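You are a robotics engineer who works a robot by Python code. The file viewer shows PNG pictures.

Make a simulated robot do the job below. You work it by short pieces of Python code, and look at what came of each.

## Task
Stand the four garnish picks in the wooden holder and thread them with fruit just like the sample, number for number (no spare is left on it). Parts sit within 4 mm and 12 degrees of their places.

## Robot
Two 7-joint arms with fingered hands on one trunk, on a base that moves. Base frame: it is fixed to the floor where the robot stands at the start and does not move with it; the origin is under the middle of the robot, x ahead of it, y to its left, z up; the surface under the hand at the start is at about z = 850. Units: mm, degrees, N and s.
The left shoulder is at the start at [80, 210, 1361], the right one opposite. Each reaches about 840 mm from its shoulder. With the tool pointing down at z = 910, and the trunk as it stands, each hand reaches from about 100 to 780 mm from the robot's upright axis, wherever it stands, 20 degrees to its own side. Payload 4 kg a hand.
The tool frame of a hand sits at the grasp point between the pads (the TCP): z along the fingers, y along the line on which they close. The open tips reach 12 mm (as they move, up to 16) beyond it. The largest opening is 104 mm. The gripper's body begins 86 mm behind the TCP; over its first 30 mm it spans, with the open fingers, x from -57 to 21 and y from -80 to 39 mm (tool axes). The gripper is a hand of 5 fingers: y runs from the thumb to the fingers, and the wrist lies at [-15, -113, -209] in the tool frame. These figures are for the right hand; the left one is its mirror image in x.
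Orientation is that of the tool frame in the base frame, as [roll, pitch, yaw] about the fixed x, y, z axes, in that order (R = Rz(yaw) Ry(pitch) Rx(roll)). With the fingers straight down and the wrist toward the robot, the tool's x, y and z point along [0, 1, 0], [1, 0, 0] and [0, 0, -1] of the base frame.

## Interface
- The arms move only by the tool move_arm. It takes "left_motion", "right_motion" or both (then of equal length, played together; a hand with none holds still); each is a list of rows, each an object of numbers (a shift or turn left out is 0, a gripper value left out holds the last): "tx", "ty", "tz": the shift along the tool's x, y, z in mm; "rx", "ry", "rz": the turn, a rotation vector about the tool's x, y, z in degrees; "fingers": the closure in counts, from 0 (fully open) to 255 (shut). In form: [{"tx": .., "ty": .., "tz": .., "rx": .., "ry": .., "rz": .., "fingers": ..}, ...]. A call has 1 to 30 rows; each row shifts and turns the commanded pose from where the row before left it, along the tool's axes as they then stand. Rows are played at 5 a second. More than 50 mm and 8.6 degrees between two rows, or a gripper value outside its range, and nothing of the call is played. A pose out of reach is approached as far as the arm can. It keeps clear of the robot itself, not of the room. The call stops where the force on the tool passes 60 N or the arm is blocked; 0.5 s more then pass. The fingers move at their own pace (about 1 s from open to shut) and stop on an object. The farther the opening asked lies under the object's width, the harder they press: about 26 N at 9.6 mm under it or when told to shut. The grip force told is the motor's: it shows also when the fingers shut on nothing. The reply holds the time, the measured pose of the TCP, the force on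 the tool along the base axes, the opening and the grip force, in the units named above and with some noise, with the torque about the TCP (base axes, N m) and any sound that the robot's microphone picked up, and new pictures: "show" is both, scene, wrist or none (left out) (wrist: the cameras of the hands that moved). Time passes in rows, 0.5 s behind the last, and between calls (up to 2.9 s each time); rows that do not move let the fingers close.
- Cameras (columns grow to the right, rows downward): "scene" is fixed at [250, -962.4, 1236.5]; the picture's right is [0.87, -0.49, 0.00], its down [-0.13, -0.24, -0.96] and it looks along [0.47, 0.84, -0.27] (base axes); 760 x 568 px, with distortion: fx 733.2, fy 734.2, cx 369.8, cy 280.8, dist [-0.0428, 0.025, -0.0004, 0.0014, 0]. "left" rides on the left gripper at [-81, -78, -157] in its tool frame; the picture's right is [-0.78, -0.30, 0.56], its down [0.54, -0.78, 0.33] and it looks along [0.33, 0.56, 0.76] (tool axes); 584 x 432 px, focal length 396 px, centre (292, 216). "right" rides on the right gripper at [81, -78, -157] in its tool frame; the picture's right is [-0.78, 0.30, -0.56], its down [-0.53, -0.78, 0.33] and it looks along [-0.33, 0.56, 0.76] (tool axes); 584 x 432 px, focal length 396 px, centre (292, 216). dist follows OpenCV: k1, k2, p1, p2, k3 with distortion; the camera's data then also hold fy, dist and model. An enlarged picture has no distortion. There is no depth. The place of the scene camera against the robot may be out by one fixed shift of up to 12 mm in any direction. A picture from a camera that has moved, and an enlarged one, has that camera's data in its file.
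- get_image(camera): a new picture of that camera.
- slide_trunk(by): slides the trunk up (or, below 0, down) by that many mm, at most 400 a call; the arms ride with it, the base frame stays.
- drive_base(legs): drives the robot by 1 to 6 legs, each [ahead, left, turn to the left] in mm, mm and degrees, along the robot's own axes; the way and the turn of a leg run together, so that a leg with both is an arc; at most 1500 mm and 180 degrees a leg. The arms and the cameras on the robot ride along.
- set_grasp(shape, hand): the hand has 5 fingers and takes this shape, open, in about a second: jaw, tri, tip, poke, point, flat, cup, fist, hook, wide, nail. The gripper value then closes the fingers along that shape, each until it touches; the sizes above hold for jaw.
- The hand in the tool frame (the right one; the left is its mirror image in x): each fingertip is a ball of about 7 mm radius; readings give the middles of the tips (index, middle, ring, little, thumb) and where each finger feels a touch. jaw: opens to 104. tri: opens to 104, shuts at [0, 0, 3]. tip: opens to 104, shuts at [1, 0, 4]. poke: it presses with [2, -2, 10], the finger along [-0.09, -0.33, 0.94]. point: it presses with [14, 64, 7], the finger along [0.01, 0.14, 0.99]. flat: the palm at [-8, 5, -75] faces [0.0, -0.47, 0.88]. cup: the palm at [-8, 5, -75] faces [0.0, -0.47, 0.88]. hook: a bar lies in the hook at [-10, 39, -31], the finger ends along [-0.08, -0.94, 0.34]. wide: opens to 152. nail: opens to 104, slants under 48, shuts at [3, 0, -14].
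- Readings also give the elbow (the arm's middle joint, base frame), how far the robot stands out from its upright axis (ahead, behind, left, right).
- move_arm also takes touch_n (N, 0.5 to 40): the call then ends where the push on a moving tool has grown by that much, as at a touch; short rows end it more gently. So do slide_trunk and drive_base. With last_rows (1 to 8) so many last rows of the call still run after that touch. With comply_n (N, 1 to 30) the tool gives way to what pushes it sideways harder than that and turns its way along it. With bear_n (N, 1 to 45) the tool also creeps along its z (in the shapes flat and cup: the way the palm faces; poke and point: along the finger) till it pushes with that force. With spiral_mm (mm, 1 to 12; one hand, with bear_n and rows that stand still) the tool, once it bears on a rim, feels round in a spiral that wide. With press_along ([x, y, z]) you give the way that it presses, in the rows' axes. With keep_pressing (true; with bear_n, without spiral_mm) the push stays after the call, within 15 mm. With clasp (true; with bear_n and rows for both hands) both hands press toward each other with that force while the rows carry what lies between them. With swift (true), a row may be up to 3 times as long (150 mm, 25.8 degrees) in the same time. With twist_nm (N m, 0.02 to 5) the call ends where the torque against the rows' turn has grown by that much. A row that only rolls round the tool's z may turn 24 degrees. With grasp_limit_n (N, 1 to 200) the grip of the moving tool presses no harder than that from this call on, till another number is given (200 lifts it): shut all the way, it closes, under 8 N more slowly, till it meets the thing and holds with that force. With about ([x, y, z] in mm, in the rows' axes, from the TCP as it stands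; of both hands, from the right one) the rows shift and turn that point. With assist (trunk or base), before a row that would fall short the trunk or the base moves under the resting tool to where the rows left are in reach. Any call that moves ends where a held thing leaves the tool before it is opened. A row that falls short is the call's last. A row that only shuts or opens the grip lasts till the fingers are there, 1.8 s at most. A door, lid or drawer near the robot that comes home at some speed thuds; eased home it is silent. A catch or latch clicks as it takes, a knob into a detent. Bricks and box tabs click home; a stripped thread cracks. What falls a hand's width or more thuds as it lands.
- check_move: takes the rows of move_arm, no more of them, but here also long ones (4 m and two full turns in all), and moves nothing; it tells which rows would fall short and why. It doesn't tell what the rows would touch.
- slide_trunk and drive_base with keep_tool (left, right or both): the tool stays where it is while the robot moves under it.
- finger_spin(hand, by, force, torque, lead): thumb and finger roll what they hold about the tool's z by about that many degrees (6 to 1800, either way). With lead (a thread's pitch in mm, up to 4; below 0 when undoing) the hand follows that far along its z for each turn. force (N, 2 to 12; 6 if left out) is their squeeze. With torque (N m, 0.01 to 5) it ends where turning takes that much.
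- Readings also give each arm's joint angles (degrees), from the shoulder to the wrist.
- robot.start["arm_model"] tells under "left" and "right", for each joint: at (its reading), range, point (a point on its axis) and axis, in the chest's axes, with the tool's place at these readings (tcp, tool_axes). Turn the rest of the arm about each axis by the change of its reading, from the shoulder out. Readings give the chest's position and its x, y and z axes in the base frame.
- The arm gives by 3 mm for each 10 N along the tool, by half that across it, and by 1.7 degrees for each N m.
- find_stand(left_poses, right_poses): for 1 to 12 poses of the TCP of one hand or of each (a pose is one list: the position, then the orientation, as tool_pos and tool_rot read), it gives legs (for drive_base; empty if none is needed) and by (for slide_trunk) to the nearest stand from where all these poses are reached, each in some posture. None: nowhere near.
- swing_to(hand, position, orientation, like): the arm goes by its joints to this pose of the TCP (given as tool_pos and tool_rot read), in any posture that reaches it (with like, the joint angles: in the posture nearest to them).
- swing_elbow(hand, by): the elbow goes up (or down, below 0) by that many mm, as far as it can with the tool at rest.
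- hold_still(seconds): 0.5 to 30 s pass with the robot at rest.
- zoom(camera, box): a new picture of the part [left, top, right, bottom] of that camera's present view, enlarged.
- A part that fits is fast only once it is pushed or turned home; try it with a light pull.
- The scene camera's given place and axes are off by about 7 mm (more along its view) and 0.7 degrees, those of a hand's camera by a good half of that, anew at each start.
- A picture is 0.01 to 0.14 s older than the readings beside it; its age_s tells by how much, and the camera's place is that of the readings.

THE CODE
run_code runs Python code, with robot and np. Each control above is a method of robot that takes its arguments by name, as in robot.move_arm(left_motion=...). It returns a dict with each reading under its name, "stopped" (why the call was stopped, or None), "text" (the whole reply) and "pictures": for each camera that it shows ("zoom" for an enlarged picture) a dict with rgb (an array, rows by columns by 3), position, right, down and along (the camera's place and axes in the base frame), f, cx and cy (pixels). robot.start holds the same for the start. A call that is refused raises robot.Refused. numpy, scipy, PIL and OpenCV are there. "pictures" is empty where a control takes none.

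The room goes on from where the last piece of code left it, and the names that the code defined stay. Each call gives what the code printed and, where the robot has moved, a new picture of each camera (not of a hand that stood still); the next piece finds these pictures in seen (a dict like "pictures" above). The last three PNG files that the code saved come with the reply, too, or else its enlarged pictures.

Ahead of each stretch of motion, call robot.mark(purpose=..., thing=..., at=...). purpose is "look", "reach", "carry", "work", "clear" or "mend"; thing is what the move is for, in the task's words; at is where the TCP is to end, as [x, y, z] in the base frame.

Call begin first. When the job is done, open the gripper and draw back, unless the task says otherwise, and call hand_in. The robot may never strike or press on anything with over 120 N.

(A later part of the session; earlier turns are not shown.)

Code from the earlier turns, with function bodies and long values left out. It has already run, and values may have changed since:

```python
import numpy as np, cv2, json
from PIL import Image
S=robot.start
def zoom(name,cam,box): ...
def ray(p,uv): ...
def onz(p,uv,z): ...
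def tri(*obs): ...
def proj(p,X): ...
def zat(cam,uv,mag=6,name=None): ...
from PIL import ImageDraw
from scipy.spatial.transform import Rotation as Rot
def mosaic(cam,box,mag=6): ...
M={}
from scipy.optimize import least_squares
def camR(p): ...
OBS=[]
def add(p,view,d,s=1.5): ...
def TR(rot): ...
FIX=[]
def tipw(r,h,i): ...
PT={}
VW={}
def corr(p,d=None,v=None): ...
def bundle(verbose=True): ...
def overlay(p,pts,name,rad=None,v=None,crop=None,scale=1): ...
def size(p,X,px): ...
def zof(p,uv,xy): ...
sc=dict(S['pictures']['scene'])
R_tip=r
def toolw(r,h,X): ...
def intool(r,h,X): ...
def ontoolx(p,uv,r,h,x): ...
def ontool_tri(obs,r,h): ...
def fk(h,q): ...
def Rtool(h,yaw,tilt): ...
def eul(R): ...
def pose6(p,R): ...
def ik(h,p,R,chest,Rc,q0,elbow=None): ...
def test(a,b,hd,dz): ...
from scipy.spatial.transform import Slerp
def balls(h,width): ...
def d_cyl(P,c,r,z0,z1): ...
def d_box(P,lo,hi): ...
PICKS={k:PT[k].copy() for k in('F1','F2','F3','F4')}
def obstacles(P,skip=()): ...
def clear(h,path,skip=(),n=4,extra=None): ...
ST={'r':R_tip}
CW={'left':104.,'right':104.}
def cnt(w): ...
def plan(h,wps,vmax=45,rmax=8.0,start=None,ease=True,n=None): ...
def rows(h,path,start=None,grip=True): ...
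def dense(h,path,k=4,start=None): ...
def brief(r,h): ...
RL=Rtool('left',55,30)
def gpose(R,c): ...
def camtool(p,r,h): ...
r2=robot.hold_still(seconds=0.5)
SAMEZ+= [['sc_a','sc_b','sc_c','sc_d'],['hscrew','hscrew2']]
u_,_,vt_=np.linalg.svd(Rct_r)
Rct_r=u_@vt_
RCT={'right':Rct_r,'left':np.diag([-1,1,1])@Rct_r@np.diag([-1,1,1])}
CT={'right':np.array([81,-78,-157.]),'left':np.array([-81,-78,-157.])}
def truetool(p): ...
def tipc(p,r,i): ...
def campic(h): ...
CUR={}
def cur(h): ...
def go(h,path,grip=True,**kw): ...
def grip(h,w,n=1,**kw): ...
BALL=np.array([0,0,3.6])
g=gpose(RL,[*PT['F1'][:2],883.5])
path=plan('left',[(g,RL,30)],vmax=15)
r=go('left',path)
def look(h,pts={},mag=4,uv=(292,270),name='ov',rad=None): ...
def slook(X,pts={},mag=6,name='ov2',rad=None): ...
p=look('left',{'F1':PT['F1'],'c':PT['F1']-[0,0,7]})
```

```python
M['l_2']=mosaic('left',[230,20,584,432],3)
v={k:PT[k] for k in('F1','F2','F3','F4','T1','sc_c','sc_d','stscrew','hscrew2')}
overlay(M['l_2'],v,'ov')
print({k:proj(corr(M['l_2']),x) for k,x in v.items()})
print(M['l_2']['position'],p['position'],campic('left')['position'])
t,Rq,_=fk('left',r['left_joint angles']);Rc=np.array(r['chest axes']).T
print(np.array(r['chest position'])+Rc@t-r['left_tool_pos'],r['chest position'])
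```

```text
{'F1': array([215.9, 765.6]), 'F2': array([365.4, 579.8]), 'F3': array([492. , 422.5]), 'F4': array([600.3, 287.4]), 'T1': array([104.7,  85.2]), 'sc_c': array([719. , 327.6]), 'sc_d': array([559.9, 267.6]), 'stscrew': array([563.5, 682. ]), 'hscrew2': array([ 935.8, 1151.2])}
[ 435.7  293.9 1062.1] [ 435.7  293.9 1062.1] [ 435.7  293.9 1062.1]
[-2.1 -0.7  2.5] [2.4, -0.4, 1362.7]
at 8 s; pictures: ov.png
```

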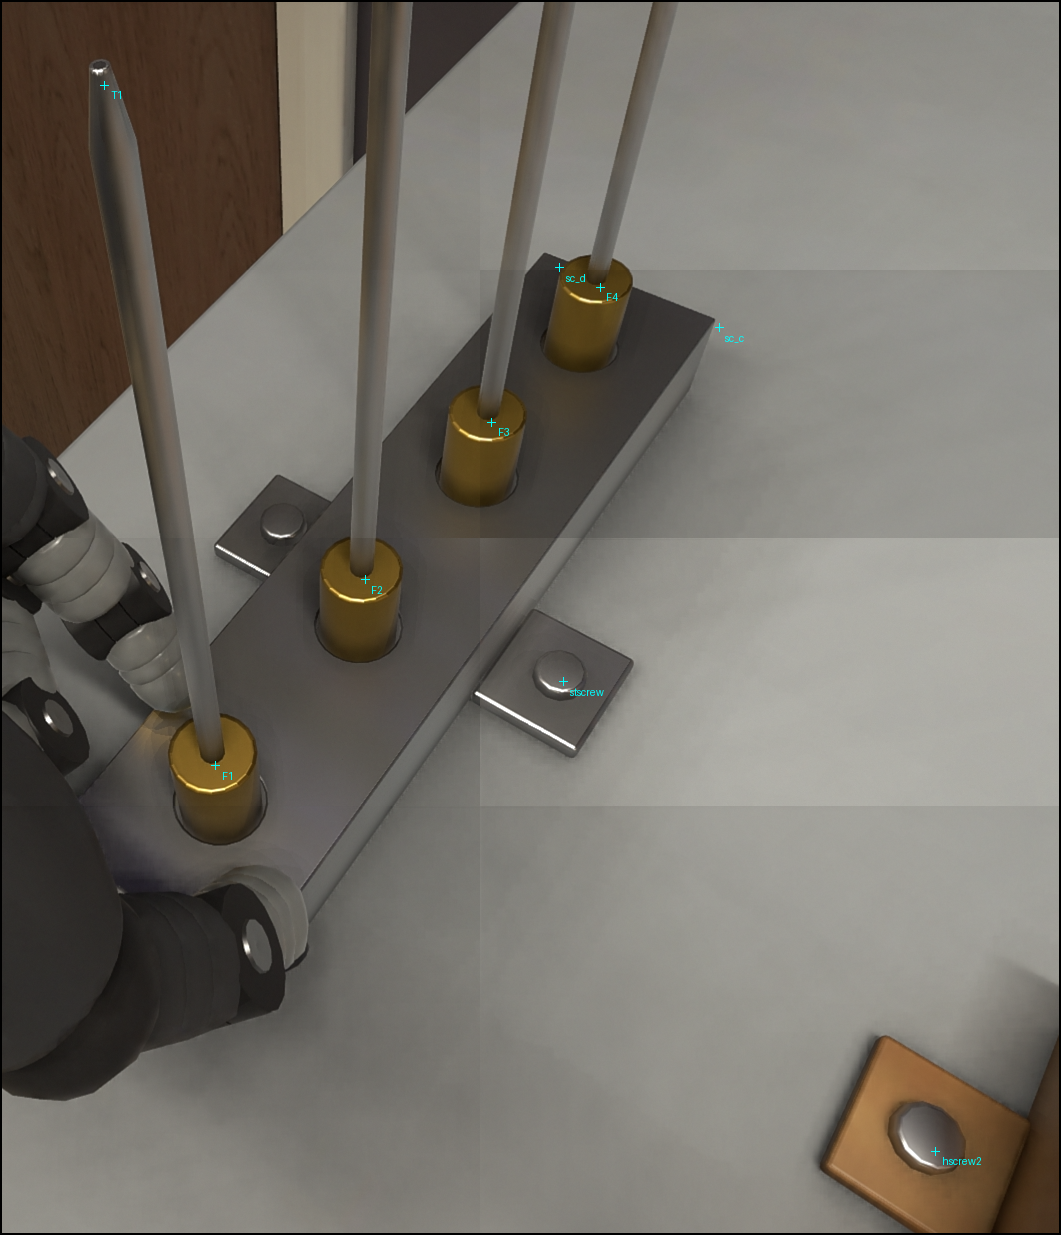

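```python
def pnp(p,obs,s=1.5,sr=0.08,st=1.5):
    def f(v):
        q=corr(p,v=v);return np.concatenate([(proj(q,PT[k] if isinstance(k,str) else k)-uv)/s for k,uv in (obs.items() if isinstance(obs,dict) else obs)]+[v[:3]/st,v[3:]/sr])
    o=least_squares(f,np.zeros(6),loss='soft_l1',f_scale=2.);print('pnp',np.round(o.x,2).tolist(),'res',np.round(o.fun[:-6]*s,1).tolist());return o.x
o2=dict(F1=(213,754),F2=(362,569),F3=(488,412),F4=(597,278),T1=(100,67),sc_c=(715,320),stscrew=(559,672),hscrew2=(927,1137))
v=pnp(M['l_2'],o2)
print('true tool',truetool(M['l_2'])[0]+v[:3],'target',g,'read',r['left_tool_pos'])
print('before: true',truetool(M['l_1'])[0]+VW['l1'][:3],[471.5,362.3,920.3]);print('start',truetool(M['l_0'])[0],S['left_tool_pos'],truetool(M['r_0'])[0],S['right_tool_pos'])
```

```text
pnp [-1.18, -1.39, -0.24, -0.07, 0.03, 0.02] res [-0.4, -0.8, -0.3, 0.2, 0.2, 1.2, -0.5, 1.2, -0.3, -0.1, -0.0, -0.2, 0.4, 0.0, 1.2, -0.6]
true tool [486.4 351.9 885.5] target [487.6 351.4 886.6] read [485.7, 351.7, 884.6]
before: true [471.2 362.1 922.1] [471.5, 362.3, 920.3]
start [ 552.4  115.1 1158.2] [552.6, 114.2, 1158.6] [ 453.6 -234.5 1161.8] [453.0, -235.8, 1161.6]
at 8 s; pictures: none, as the robot has not moved
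```

```python
OBS[:]=[o for o in OBS if not(o[1]=='l1' and o[2]=='sc_d')];PT.pop('sc_d');SAMEZ[-2]=['sc_a','sc_b','sc_c']
OBS[:]=[o for o in OBS if o[2]!='sc_d']
add(M['l_2'],'l2',o2)
def setcur(h,p,v): 
    t,R=truetool(p);CUR[(h,ST['r']['clock'])]=(t+v[:3],Rot.from_rotvec(np.radians(v[3:])).as_matrix()@R)
setcur('left',M['l_2'],v)
r=go('left',[(g,RL,24),(g,RL,19)],grasp_limit_n=15)
r=grip('left',0,grasp_limit_n=15)
p=look('left',{'F1':PT['F1']})
s=slook(PT['F1']+[0,0,55],{'F1':PT['F1'],'T1':PT['T1']})
```

```text
t 9.6 stop None pos [489.3, 350.6, 886.8] rot [180.0, 30.1, 145.0] F [-1.1, -0.2, -0.1] w 18.2 grip 4.0 tips [-0.5, 12.6, 2.9] [0.1, -12.9, 2.3] elbow [52.6, 197.2, 1063.6] q [8.9, -2.1, 15.7, 87.8, 4.2, -39.5, 38.9]
  >> left_touch: [[-1.1, 8.6, 2.9], -, -, -, [0.1, -6.5, 2.3]]
  >> left joints allow a turn about the tool's z of: [10.0, -170.0]
  true [488.5 351.9 886.4] err [ 0.9  0.5 -0.2] [0.09, -0.2, -0.0] true-read [-0.8  1.3 -0.4]
t 10.5 stop None pos [487.3, 350.8, 886.8] rot [179.8, 30.0, 144.9] F [0.1, -0.5, 1.2] w 14.5 grip 15.2 tips [-2.3, 11.6, 2.3] [-0.3, -11.2, 2.2] elbow [53.2, 201.1, 1062.6] q [8.8, -2.2, 15.7, 87.9, 4.1, -39.4, 39.0]
  >> left_mean force: [-0.22, 0.15, 0.31]
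  >> left_touch: [[-2.4, 7.5, 3.1], -, -, -, [-1.4, -6.3, 2.8]]
  >> right_mean force: [0.39, -0.03, 0.06]
  >> left joints allow a turn about the tool's z of: [10.0, -170.0]
at 10 s; pictures: scene, left, ov.png, ov2.png
```

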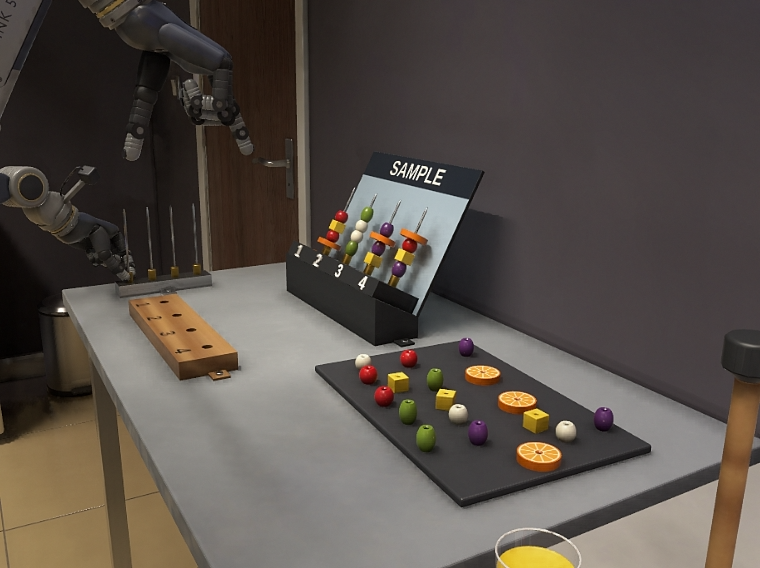

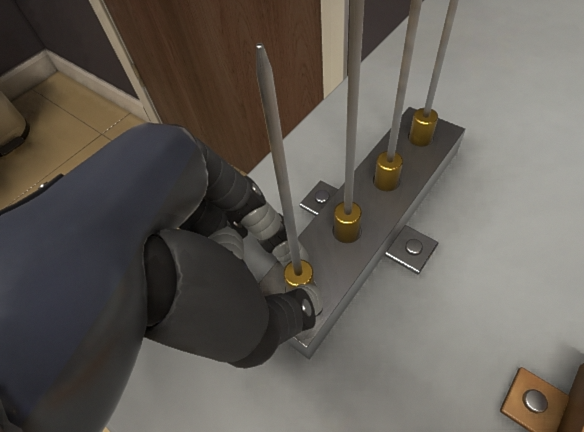

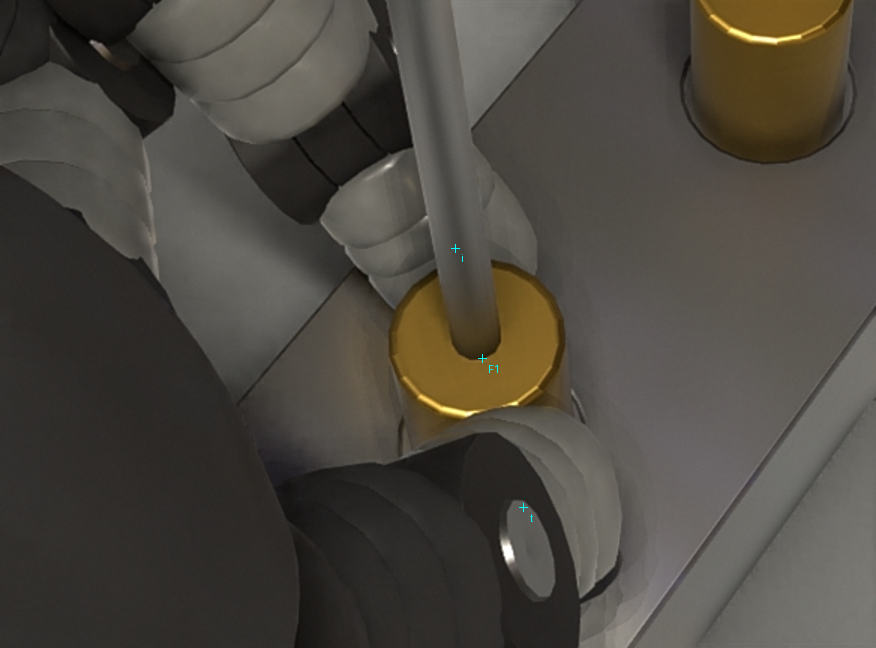

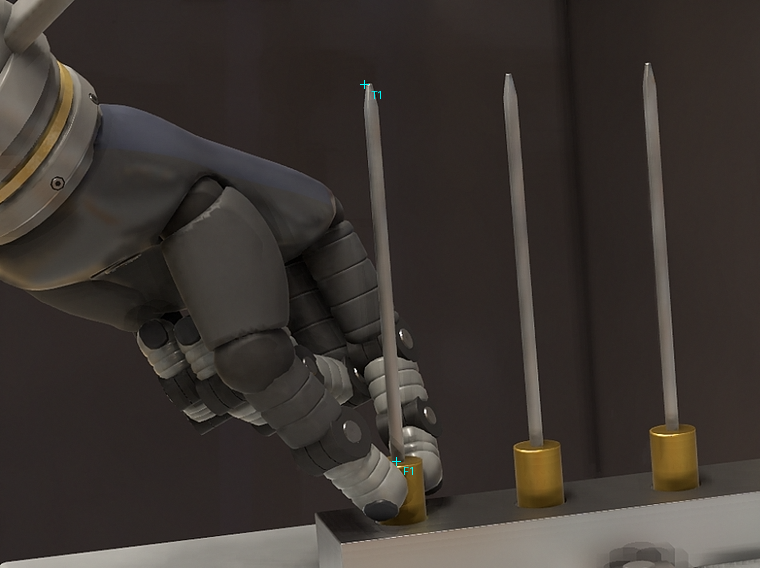

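```python
EST={'left':(g.copy(),RL.copy()),'right':(np.array([453.2,-235.2,1161.7]),TR([180,0,90]))}
def cur(h): return EST[h][0].copy(),EST[h][1].copy()
def sensed(h,r=None):
    r=r or ST['r'];t,R=truetool(campic(h));return (t+np.array(r[h+'_tool_pos']))/2,Slerp([0,1],Rot.from_matrix(np.array([R,TR(r[h+'_tool_rot'])])))(.5).as_matrix()
def go(h,path,grip=True,**kw):
    r=robot.move_arm(**{h+'_motion':rows(h,path,grip=grip)},**kw);ST['r']=r
    if grip: CW[h]=path[-1][2]
    brief(r,h);p,R=sensed(h)
    print('  sensed',p,'err',p-path[-1][0],np.round(np.degrees(Rot.from_matrix(R@path[-1][1].T).as_rotvec()),2).tolist())
    EST[h]=(p,R) if (r['stopped'] or 'bear_n' in kw or 'comply_n' in kw) else (path[-1][0].copy(),path[-1][1].copy())
    return r
def cat(h,*segs):
    out=[];st=None
    for wps,kw in segs:
        out+=plan(h,wps,start=st,**kw);st=out[-1]
    return out
def carry_pick(F,H,zh=922):
    p0,R=cur('left');off=p0-F;off[2]=0;e=np.array([H[0],H[1],zh])+off
    up=[(p0+[0,0,d],R,0.) for d in(4,13,26)]
    rest=plan('left',[(p0+[-2,-14,52],R,0),(p0*.45+e*.55+[0,0,44],R,0),(e+[0,14,16],R,0),(e,R,0)],start=up[-1],vmax=44)
    return up+rest
PICKS.pop('F1');CW['left']=0.
path=carry_pick(PT['F1'],PT['H4'])
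def pickballs(R):
    return np.array([BALL+R.T@[0,0,z] for z in np.r_[-26:8:6,10:125:6]]),np.array([7.3 if z<8 else 2.2 for z in np.r_[-26:8:6,10:125:6]])
print(len(path),clear('left',[(a,b,14) for a,b,c in dense('left',path)][12:],extra=pickballs(RL)))
robot.mark(purpose='carry',thing='first garnish pick to hole 4',at=[*(path[-1][0][:2]),888.])
r=go('left',path)
M['l_3']=mosaic('left',[230,20,584,432],3)
v={k:PT[k] for k in('H4','H3','hc_fr','hc_nr','hscrew','sb_br','sb_tr','W1','R2','R1')}
overlay(M['l_3'],v,'ov')
print({k:proj(corr(M['l_3']),x) for k,x in v.items()})
M['s_3']=mosaic('scene',[150,215,270,385]);overlay(M['s_3'],{k:PT[k] for k in('H4','H3')},'ov2')
```

```text
15 [(7.9, 'stand', 0, 99), (9.6, 'holder', 47, 99), (24.0, 'F2s', 6, 0), (26.9, 'F2f', 0, 99)]
t 14.5 stop None pos [511.1, -48.6, 919.5] rot [-179.8, 30.2, 144.8] F [-0.4, -0.3, -0.2] w 14.9 grip 14.5 tips [-1.3, 12.6, 2.7] [-0.3, -11.2, 2.2] elbow [167.6, 166.2, 1074.6] q [-31.4, 22.0, -22.1, 69.1, -36.8, -77.6, 122.3]
  >> left_touch: [[-1.6, 7.7, 3.4], -, -, -, [-0.3, -6.4, 2.5]]
  >> left joints allow a turn about the tool's z of: [70.0, -130.0]
  sensed [511.5 -47.9 919.4] err [ 1.1 -3.  -2.6] [-0.15, 0.01, -0.27]
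{'H4': array([211.4, 869.5]), 'H3': array([-78.5, 667.3]), 'hc_fr': array([471. , 859.6]), 'hc_nr': array([ 214.1, 1243.3]), 'hscrew': array([ 435.9, 1058.4]), 'sb_br': array([883.4, 312.4]), 'sb_tr': array([1012.2,   67.4]), 'W1': array([1284.5,  588.3]), 'R2': array([1528.9,  746.7]), 'R1': array([1451.3,  427.4])}
at 15 s; pictures: scene, left, ov.png, ov2.png
```

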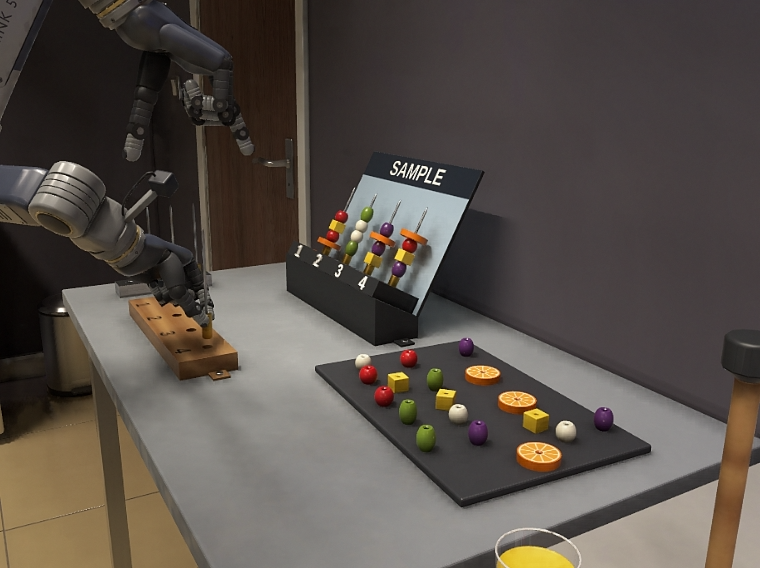

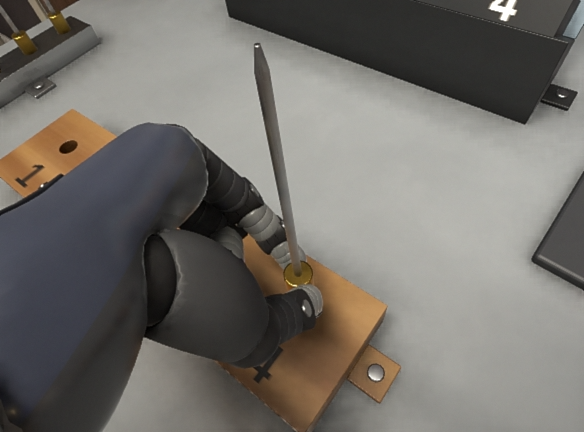

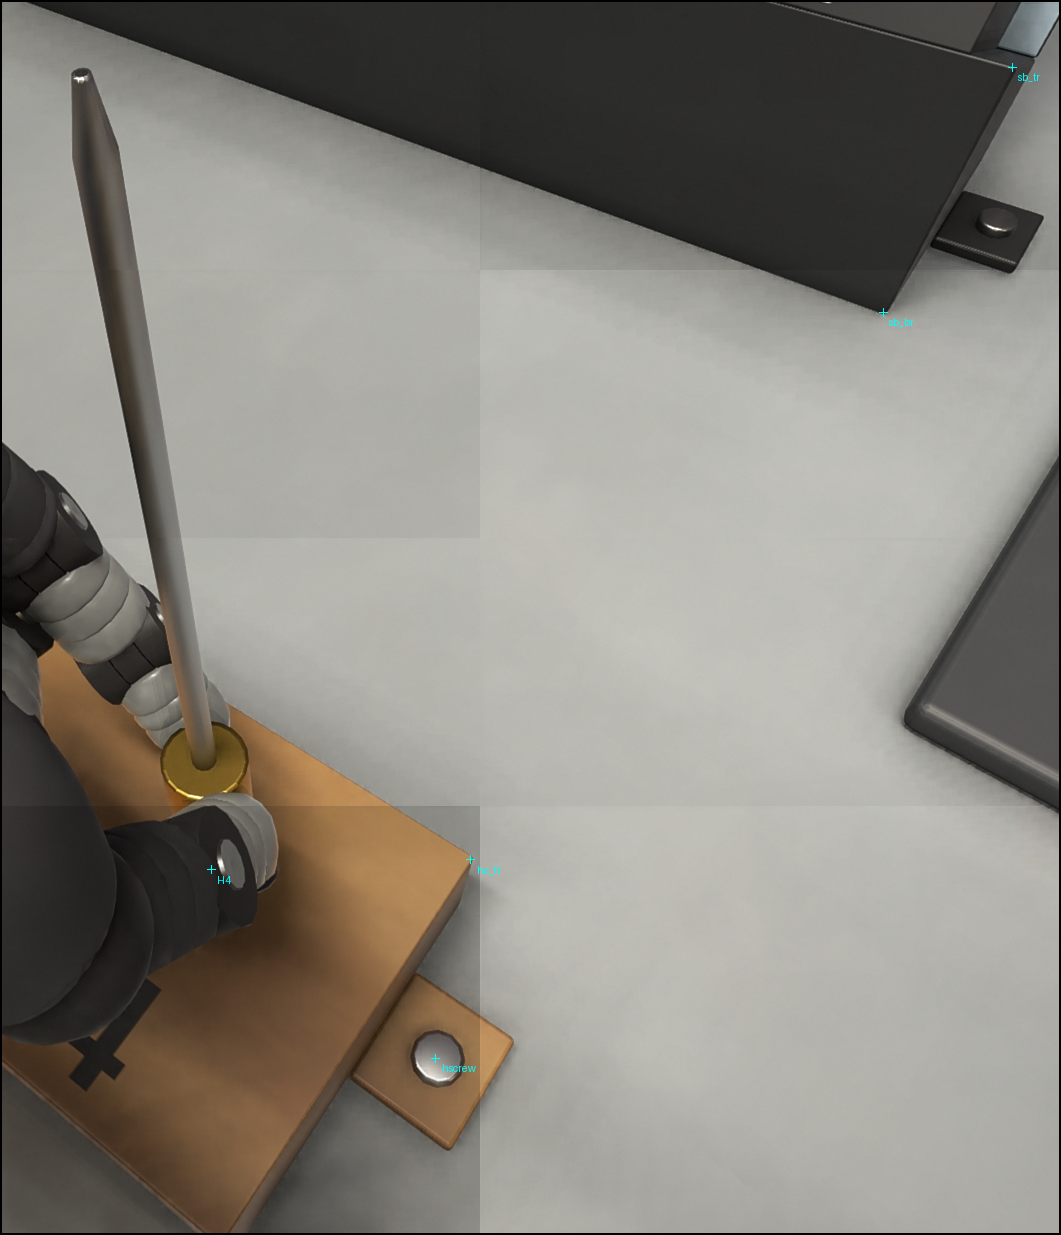

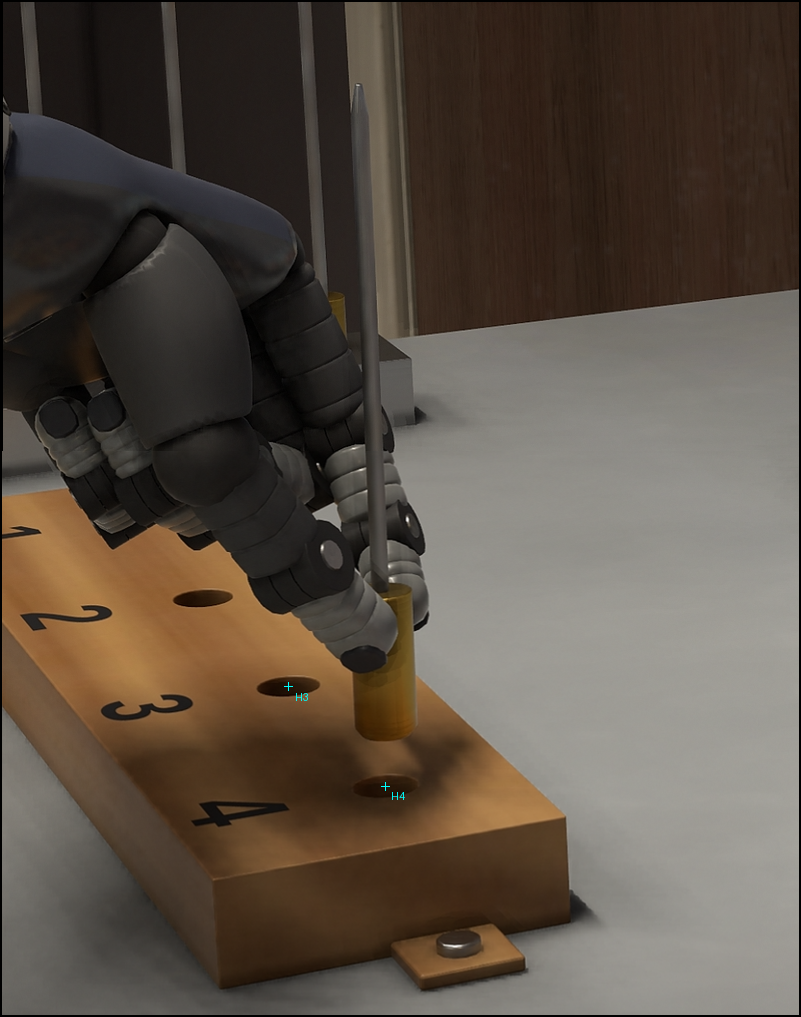

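```python
o3=dict(hc_fr=(472,861),hscrew=(438,1058),sb_br=(885,314),sb_tr=(1013,68),sscrew=(998,219))
v=pnp(M['l_3'],o3,st=1.0)
def pickaxis(pl,v,ps,tip,fer):
    q=corr(pl,v=v);s=corr(ps)
    T,e1=tri((q,tip[0]),(s,tip[1]));F,e2=tri((q,fer[0]),(s,fer[1]))
    a=(T-F)/np.linalg.norm(T-F);print('tip',T,e1,'ferrule top',F,e2,'len %.1f'%np.linalg.norm(T-F),'lean deg',np.degrees(a[:2]))
    return T,F,a
T,F,a=pickaxis(M['l_3'],v,M['s_3'],((82,75),(358.5,84)),((204.5,761),(380.5,591)))
for L in (34,36,38): print(L,F-a*L,proj(corr(M['s_3']),F-a*L))
print(PT['H4'],proj(corr(M['s_3']),PT['H4']))
t,R=truetool(M['l_3']);t=t+v[:3];print('tool',t,'ferrule top in tool',R.T@(F-t))
def crop(p,uv,w,h,scale,name,marks=()):
    x0,y0=int(uv[0]-w/2),int(uv[1]-h/2);im=Image.fromarray(p['rgb']).crop((x0,y0,x0+w,y0+h)).resize((w*scale,h*scale),Image.BICUBIC);d=ImageDraw.Draw(im)
    for x in range((x0//10+1)*10,x0+w,10): X=(x-x0+.5)*scale;d.line([X,0,X,5],fill='cyan');(x%20==0) and d.text((X-8,6),str(x),fill='cyan')
    for y in range((y0//10+1)*10,y0+h,10): Y=(y-y0+.5)*scale;d.line([0,Y,5,Y],fill='cyan');(y%20==0) and d.text((7,Y-5),str(y),fill='cyan')
    for m in marks:
        m=np.atleast_2d(m);pts=[((u-x0+.5)*scale,(w_-y0+.5)*scale) for u,w_ in m]
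        if len(pts)==1: X,Y=pts[0];d.line([X-4,Y,X+4,Y],fill='lime');d.line([X,Y-4,X,Y+4],fill='lime')
        else:
            for X,Y in pts: d.ellipse([X-.8,Y-.8,X+.8,Y+.8],fill='lime')
    if name: im.save(name+'.png')
    return im
def ring(q,c,rad,a=(0,0,1.),n=36):
    a=np.array(a,float);e=np.cross(a,[1,0,0]);e/=np.linalg.norm(e);f=np.cross(a,e)
    return np.array([proj(q,np.array(c)+rad*(np.cos(t)*e+np.sin(t)*f)) for t in np.linspace(0,2*np.pi,n,endpoint=False)])
q=corr(M['s_3']);crop(M['s_3'],(385,690),150,250,4,'ov',[ring(q,PT['H4'],7.6),ring(q,F-a*36,7.2,a),ring(q,F,7.2,a)])
q=corr(M['l_3'],v=v);crop(M['l_3'],(204,761),140,140,5,'ov2',[ring(q,F,7.2,a)])
```

```text
pnp [-0.06, 0.19, 0.19, 0.02, 0.02, 0.01] res [0.6, -0.9, -0.5, 0.9, -0.3, -1.2, 0.6, -0.0, -0.7, 1.2]
tip [ 514.9  -46.3 1039.4] [0.08, 0.08] ferrule top [513.1 -47.5 923.4] [0.14, 0.14] len 116.0 lean deg [0.9 0.6]
34 [512.5 -47.9 889.4] [387.5 733.6]
36 [512.5 -47.9 887.4] [387.9 741.9]
38 [512.5 -47.9 885.4] [388.3 750.2]
[511.9 -45.9 876.1] [385.1 786.2]
tool [511.8 -46.9 919.5] ferrule top in tool [-3.2  0.3 -2.7]
at 15 s; pictures: ov.png, ov2.png
```

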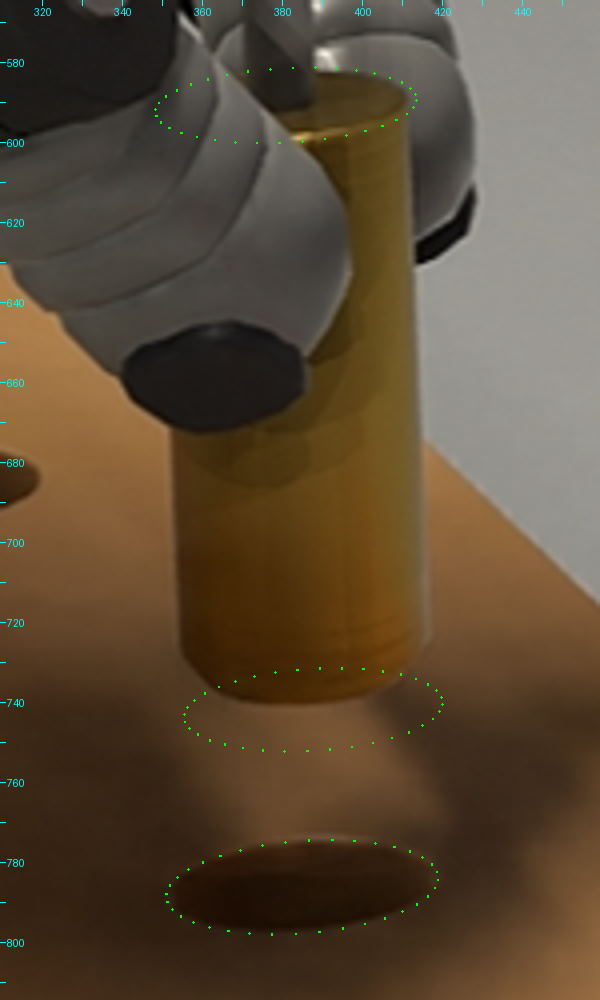

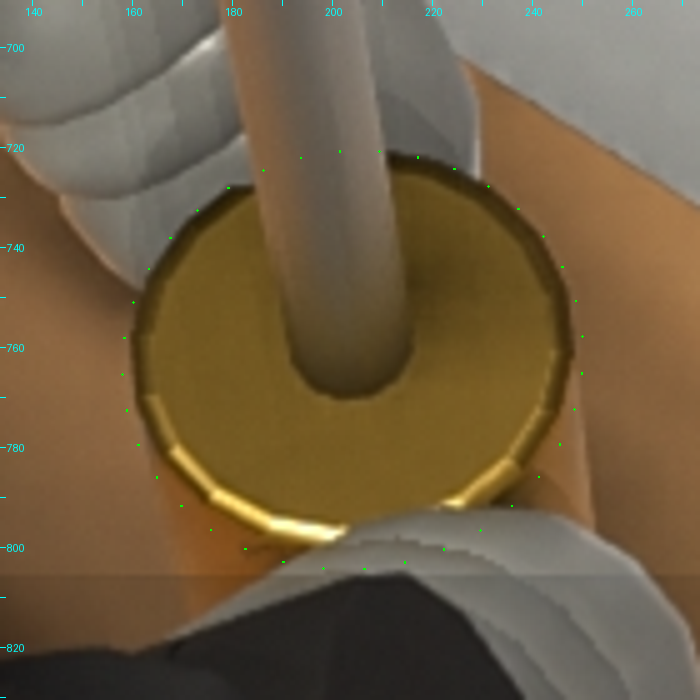

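```python
def insert_pick(t,R,F,a,H,depth=19.5):
    EST['left']=(t.copy(),R.copy());B=F-a*34
    dR=Rot.from_rotvec(np.cross(a,[0,0,1.])).as_matrix();path=[]
    zs=[B[2]-4,max(B[2]-8,879),876,872,868,864,861,859,876-depth]
    for i,z in enumerate(zs):
        k=min(1,(i+1)/2);Q=Rot.from_rotvec(np.cross(a,[0,0,1.])*k).as_matrix()
        b=np.array([*(B[:2]*(1-k)+H[:2]*k),z]);path.append((b+Q@(t-B),Q@R,0.))
    return go('left',path,grip=False,touch_n=4)
t,R=truetool(M['l_3']);t=t+v[:3]
r=insert_pick(t,R,F+[-.2,.2,0],a,PT['H4'])
s=slook(PT['H4']+[0,0,50],{'H4':PT['H4'],'F':PT['H4']+[0,0,16],'T':PT['H4']+[0,0,132]},mag=5)
```

```text
t 16.2 stop stopped in row 6 (left hand): the force on the tool changed by as much as was asked; the commanded pose now lies on the row's line, as far along as the tool got pos [509.9, -44.9, 905.4] rot [178.7, 30.2, 144.4] F [0.4, -0.1, 0.1] w 15.2 grip 15.3 tips [-1.3, 12.6, 2.7] [-0.7, -10.6, 2.5] elbow [161.3, 166.9, 1075.4] q [-31.7, 21.2, -22.6, 66.9, -38.8, -76.1, 124.9]
  >> left_touch: [[-1.5, 8.5, 2.7], -, -, -, [-0.9, -6.7, 1.6]]
  >> left joints allow a turn about the tool's z of: [70.0, -140.0]
  >> stopped in row 6 (left hand): the force on the tool changed by as much as was asked; the commanded pose now lies on the row's line, as far along as the tool got
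  sensed [509.9 -43.8 905.2] err [-0.9  1.7 18.6] [0.22, -0.08, 0.23]
at 16 s; pictures: scene, left, ov2.png
```

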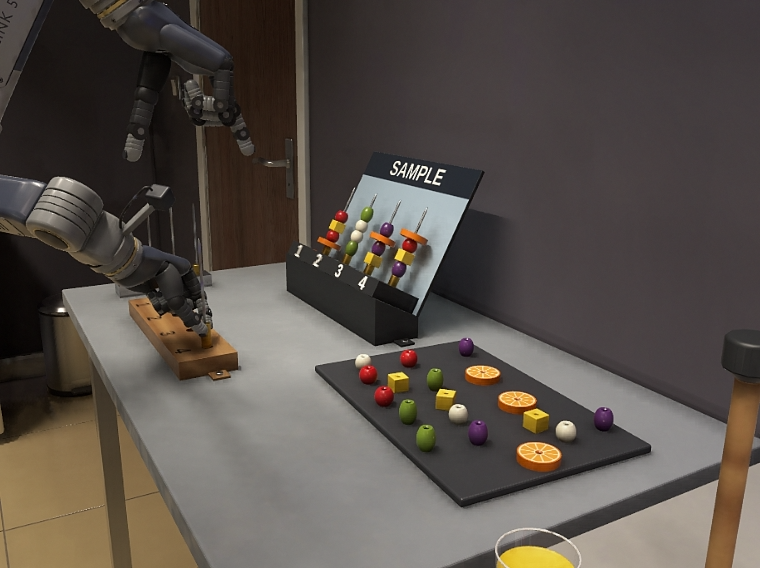

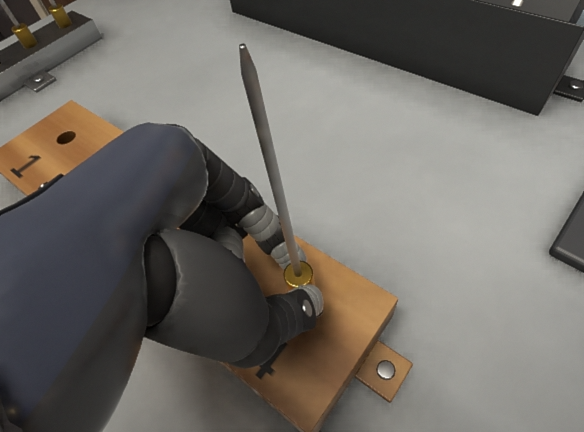

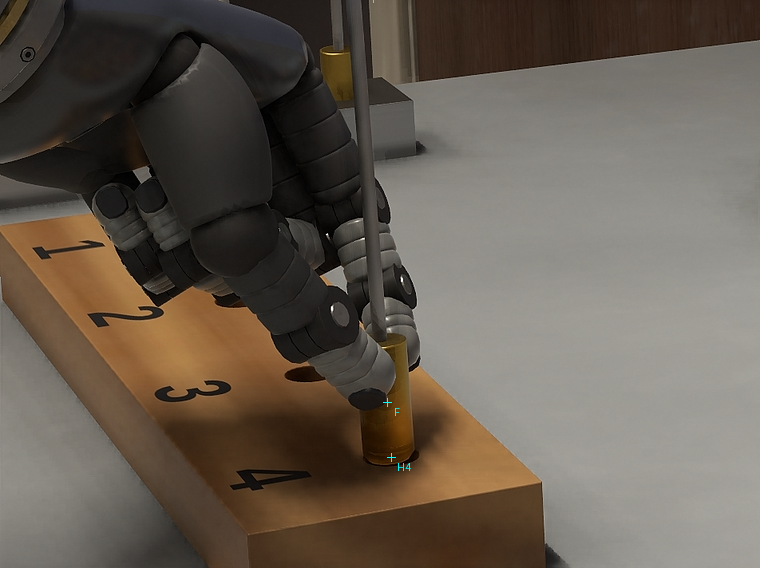

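```python
M['l_4']=mosaic('left',[230,20,584,432],3)
M['s_4']=mosaic('scene',[150,215,270,385])
overlay(M['l_4'],{k:PT[k] for k in('H4','hc_fr','hscrew','sb_br','sb_tr','sscrew')},'ov')
overlay(M['s_4'],{k:PT[k] for k in('H4',)},'ov2')
q=corr(M['s_4']);crop(M['s_4'],(385,730),150,200,4,'ov3',[ring(q,PT['H4'],7.6)])
```

```text
at 16 s; pictures: ov.png, ov2.png, ov3.png
```

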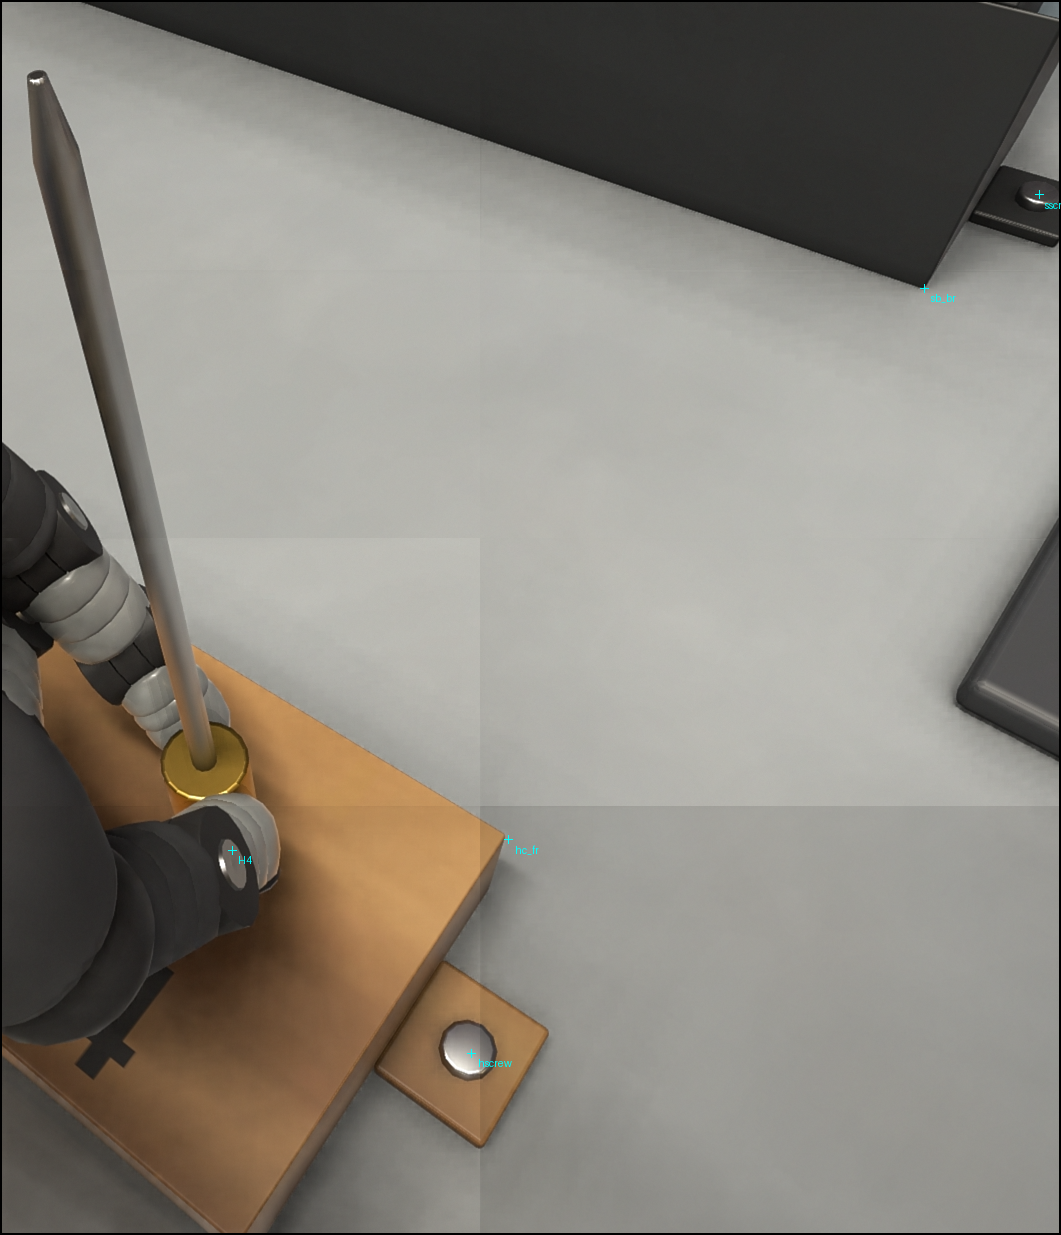

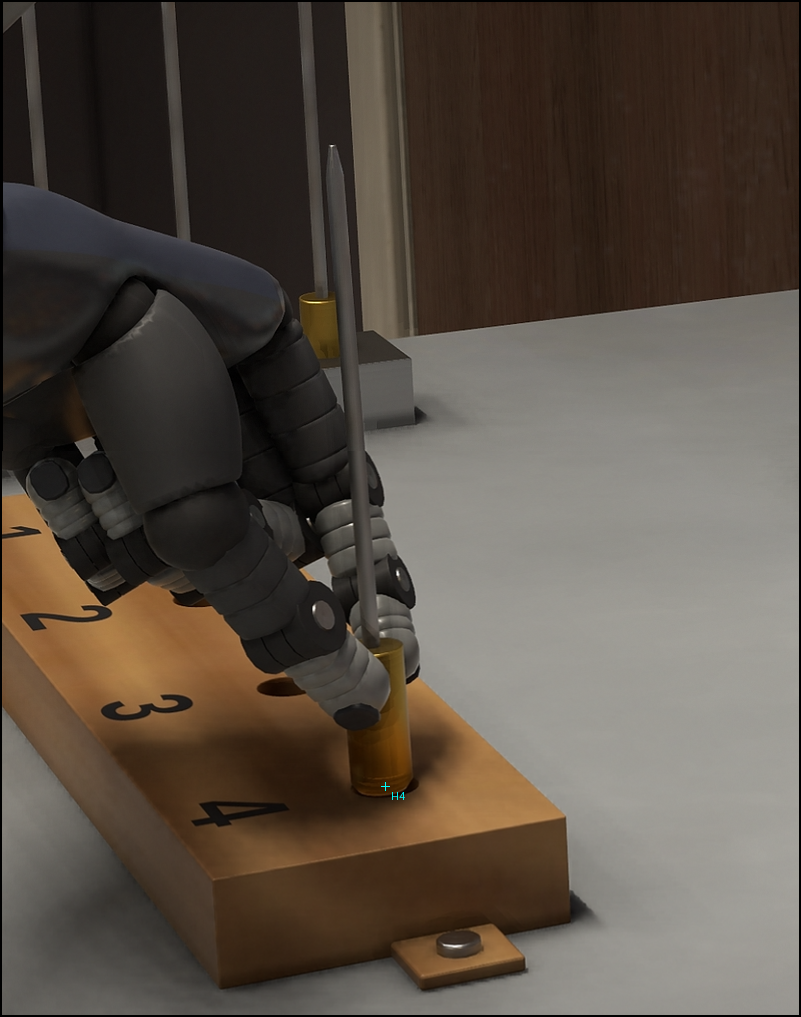

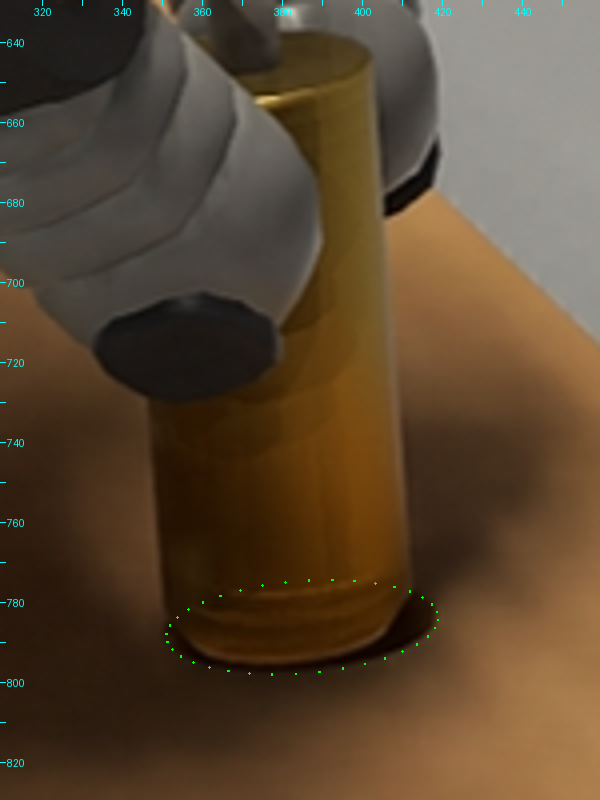

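```python
o4=dict(hc_fr=(505,836),hscrew=(468,1050),sb_br=(924,289),sscrew=(1039,192))
v=pnp(M['l_4'],o4,st=1.0)
T,F,a=pickaxis(M['l_4'],v,M['s_4'],((37,77),(332.5,146)),((204.5,760.5),(371.5,646.5)))
print(F-a*34,proj(corr(M['s_4']),F-a*34),PT['H4'])
t,R=truetool(M['l_4']);t=t+v[:3];print('tool',t,'ferrule top in tool',R.T@(F-t))
```

```text
pnp [-0.0, -0.76, -0.32, -0.01, 0.0, 0.07] res [0.6, 0.9, 0.4, 0.0, -0.6, -2.6, -0.6, 1.1]
tip [ 509.4  -41.5 1024.8] [0.53, 0.53] ferrule top [511.  -44.4 909.5] [0.01, 0.01] len 115.3 lean deg [-0.8  1.5]
[511.5 -45.2 875.6] [383.  787.9] [511.9 -45.9 876.1]
tool [510.  -43.4 904.6] ferrule top in tool [-3.7 -0.1 -3.5]
at 16 s; pictures: none, as the robot has not moved
```

```python
EST['left']=(t.copy(),R.copy())
Q=Rot.from_rotvec(np.cross(a,[0,0,1.])*0.6).as_matrix()
d=np.array([1.0,-1.5,0])
path=[(t+d+[0,0,0.3],Q@R,0.)]+[(t+d-[0,0,z],Q@R,0.) for z in(1.5,4,8,12,15,17,19,20.5)]
r=go('left',path,grip=False,touch_n=6)
s=slook(PT['H4']+[0,0,50],{'H4':PT['H4'],'F':PT['H4']+[0,0,16],'T':PT['H4']+[0,0,132]},mag=5)
```

```text
t 18.8 stop stopped in row 9 (left hand): the force on the tool changed by as much as was asked; the commanded pose now lies on the row's line, as far along as the tool got pos [511.8, -46.3, 888.1] rot [178.1, 29.6, 144.0] F [-0.1, -2.3, -0.2] w 15.4 grip 15.1 tips [-1.3, 12.6, 2.7] [-0.5, -11.1, 1.9] elbow [164.5, 164.7, 1074.9] q [-32.3, 22.1, -22.7, 62.6, -39.2, -74.3, 127.1]
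  >> left_touch: [[-1.4, 7.1, 2.9], -, -, -, [0.6, -6.2, 1.7]]
  >> left joints allow a turn about the tool's z of: [70.0, -130.0]
  >> stopped in row 9 (left hand): the force on the tool changed by as much as was asked; the commanded pose now lies on the row's line, as far along as the tool got
  sensed [511.4 -45.2 888.6] err [ 0.4 -0.3  4.5] [-0.06, -0.23, 0.02]
at 19 s; pictures: scene, left, ov2.png
```

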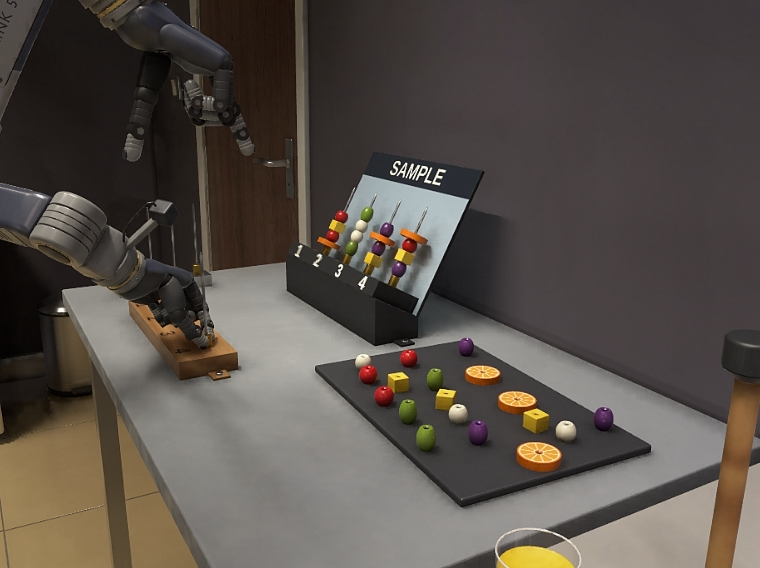

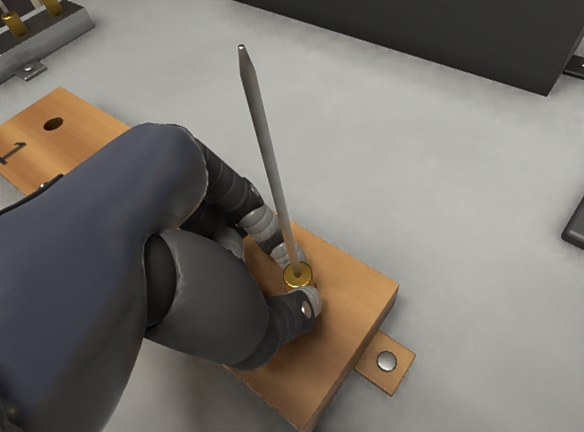

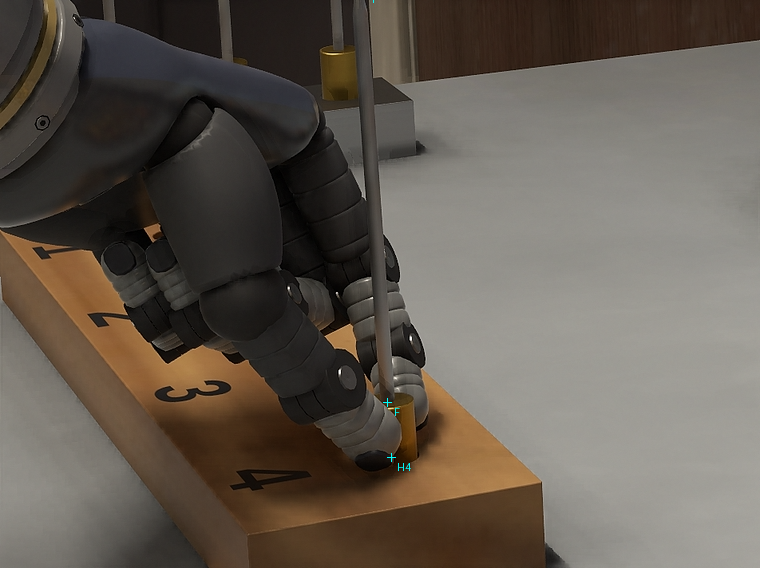

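```python
robot.mark(purpose='clear',thing='first garnish pick',at=(cur('left')[0]+[-20,14,20]).tolist())
r=grip('left',32)
M['s_5']=mosaic('scene',[150,215,270,385])
q=corr(M['s_5']);H=PT['H4']
a1=crop(M['s_5'],(385,740),120,140,4,None,[ring(q,H,7.6),ring(q,H+[0,0,16],7)])
a2=crop(M['s_5'],proj(q,H+[0,0,132]),120,140,4,None,[proj(q,H+[0,0,132])])
def side(ims,name):
    W=sum(i.size[0] for i in ims);Hh=max(i.size[1] for i in ims);o=Image.new('RGB',(W,Hh));x=0
    for i in ims: o.paste(i,(x,0));x+=i.size[0]
    o.save(name+'.png')
side([a1,a2],'ov')
# exposed ferrule on the sample
ax=PT['st3']-tri((corr(M['l_0']),(883,425)),(corr(M['s_samp']),(521,565)))[0]
print('sample tip to holder face',np.linalg.norm(ax))
```

```text
t 20.3 stop None pos [510.6, -44.3, 889.6] rot [178.2, 29.7, 144.2] F [0.7, 1.6, 4.6] w 34.5 grip 0.0 tips [0.2, 23.3, 4.7] [0.3, -26.6, 3.4] elbow [162.5, 166.2, 1074.4] q [-32.1, 21.9, -22.6, 63.0, -39.2, -74.3, 127.0]
  >> left_mean force: [0.24, -0.3, 2.21]
  >> left_touch: [-, -, -, -, [5.5, -28.6, 11.1]]
  >> right_mean force: [-0.03, -0.12, -0.13]
  >> left joints allow a turn about the tool's z of: [70.0, -130.0]
sample tip to holder face 131.18711589218498
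at 20 s; pictures: scene, left, ov.png
```

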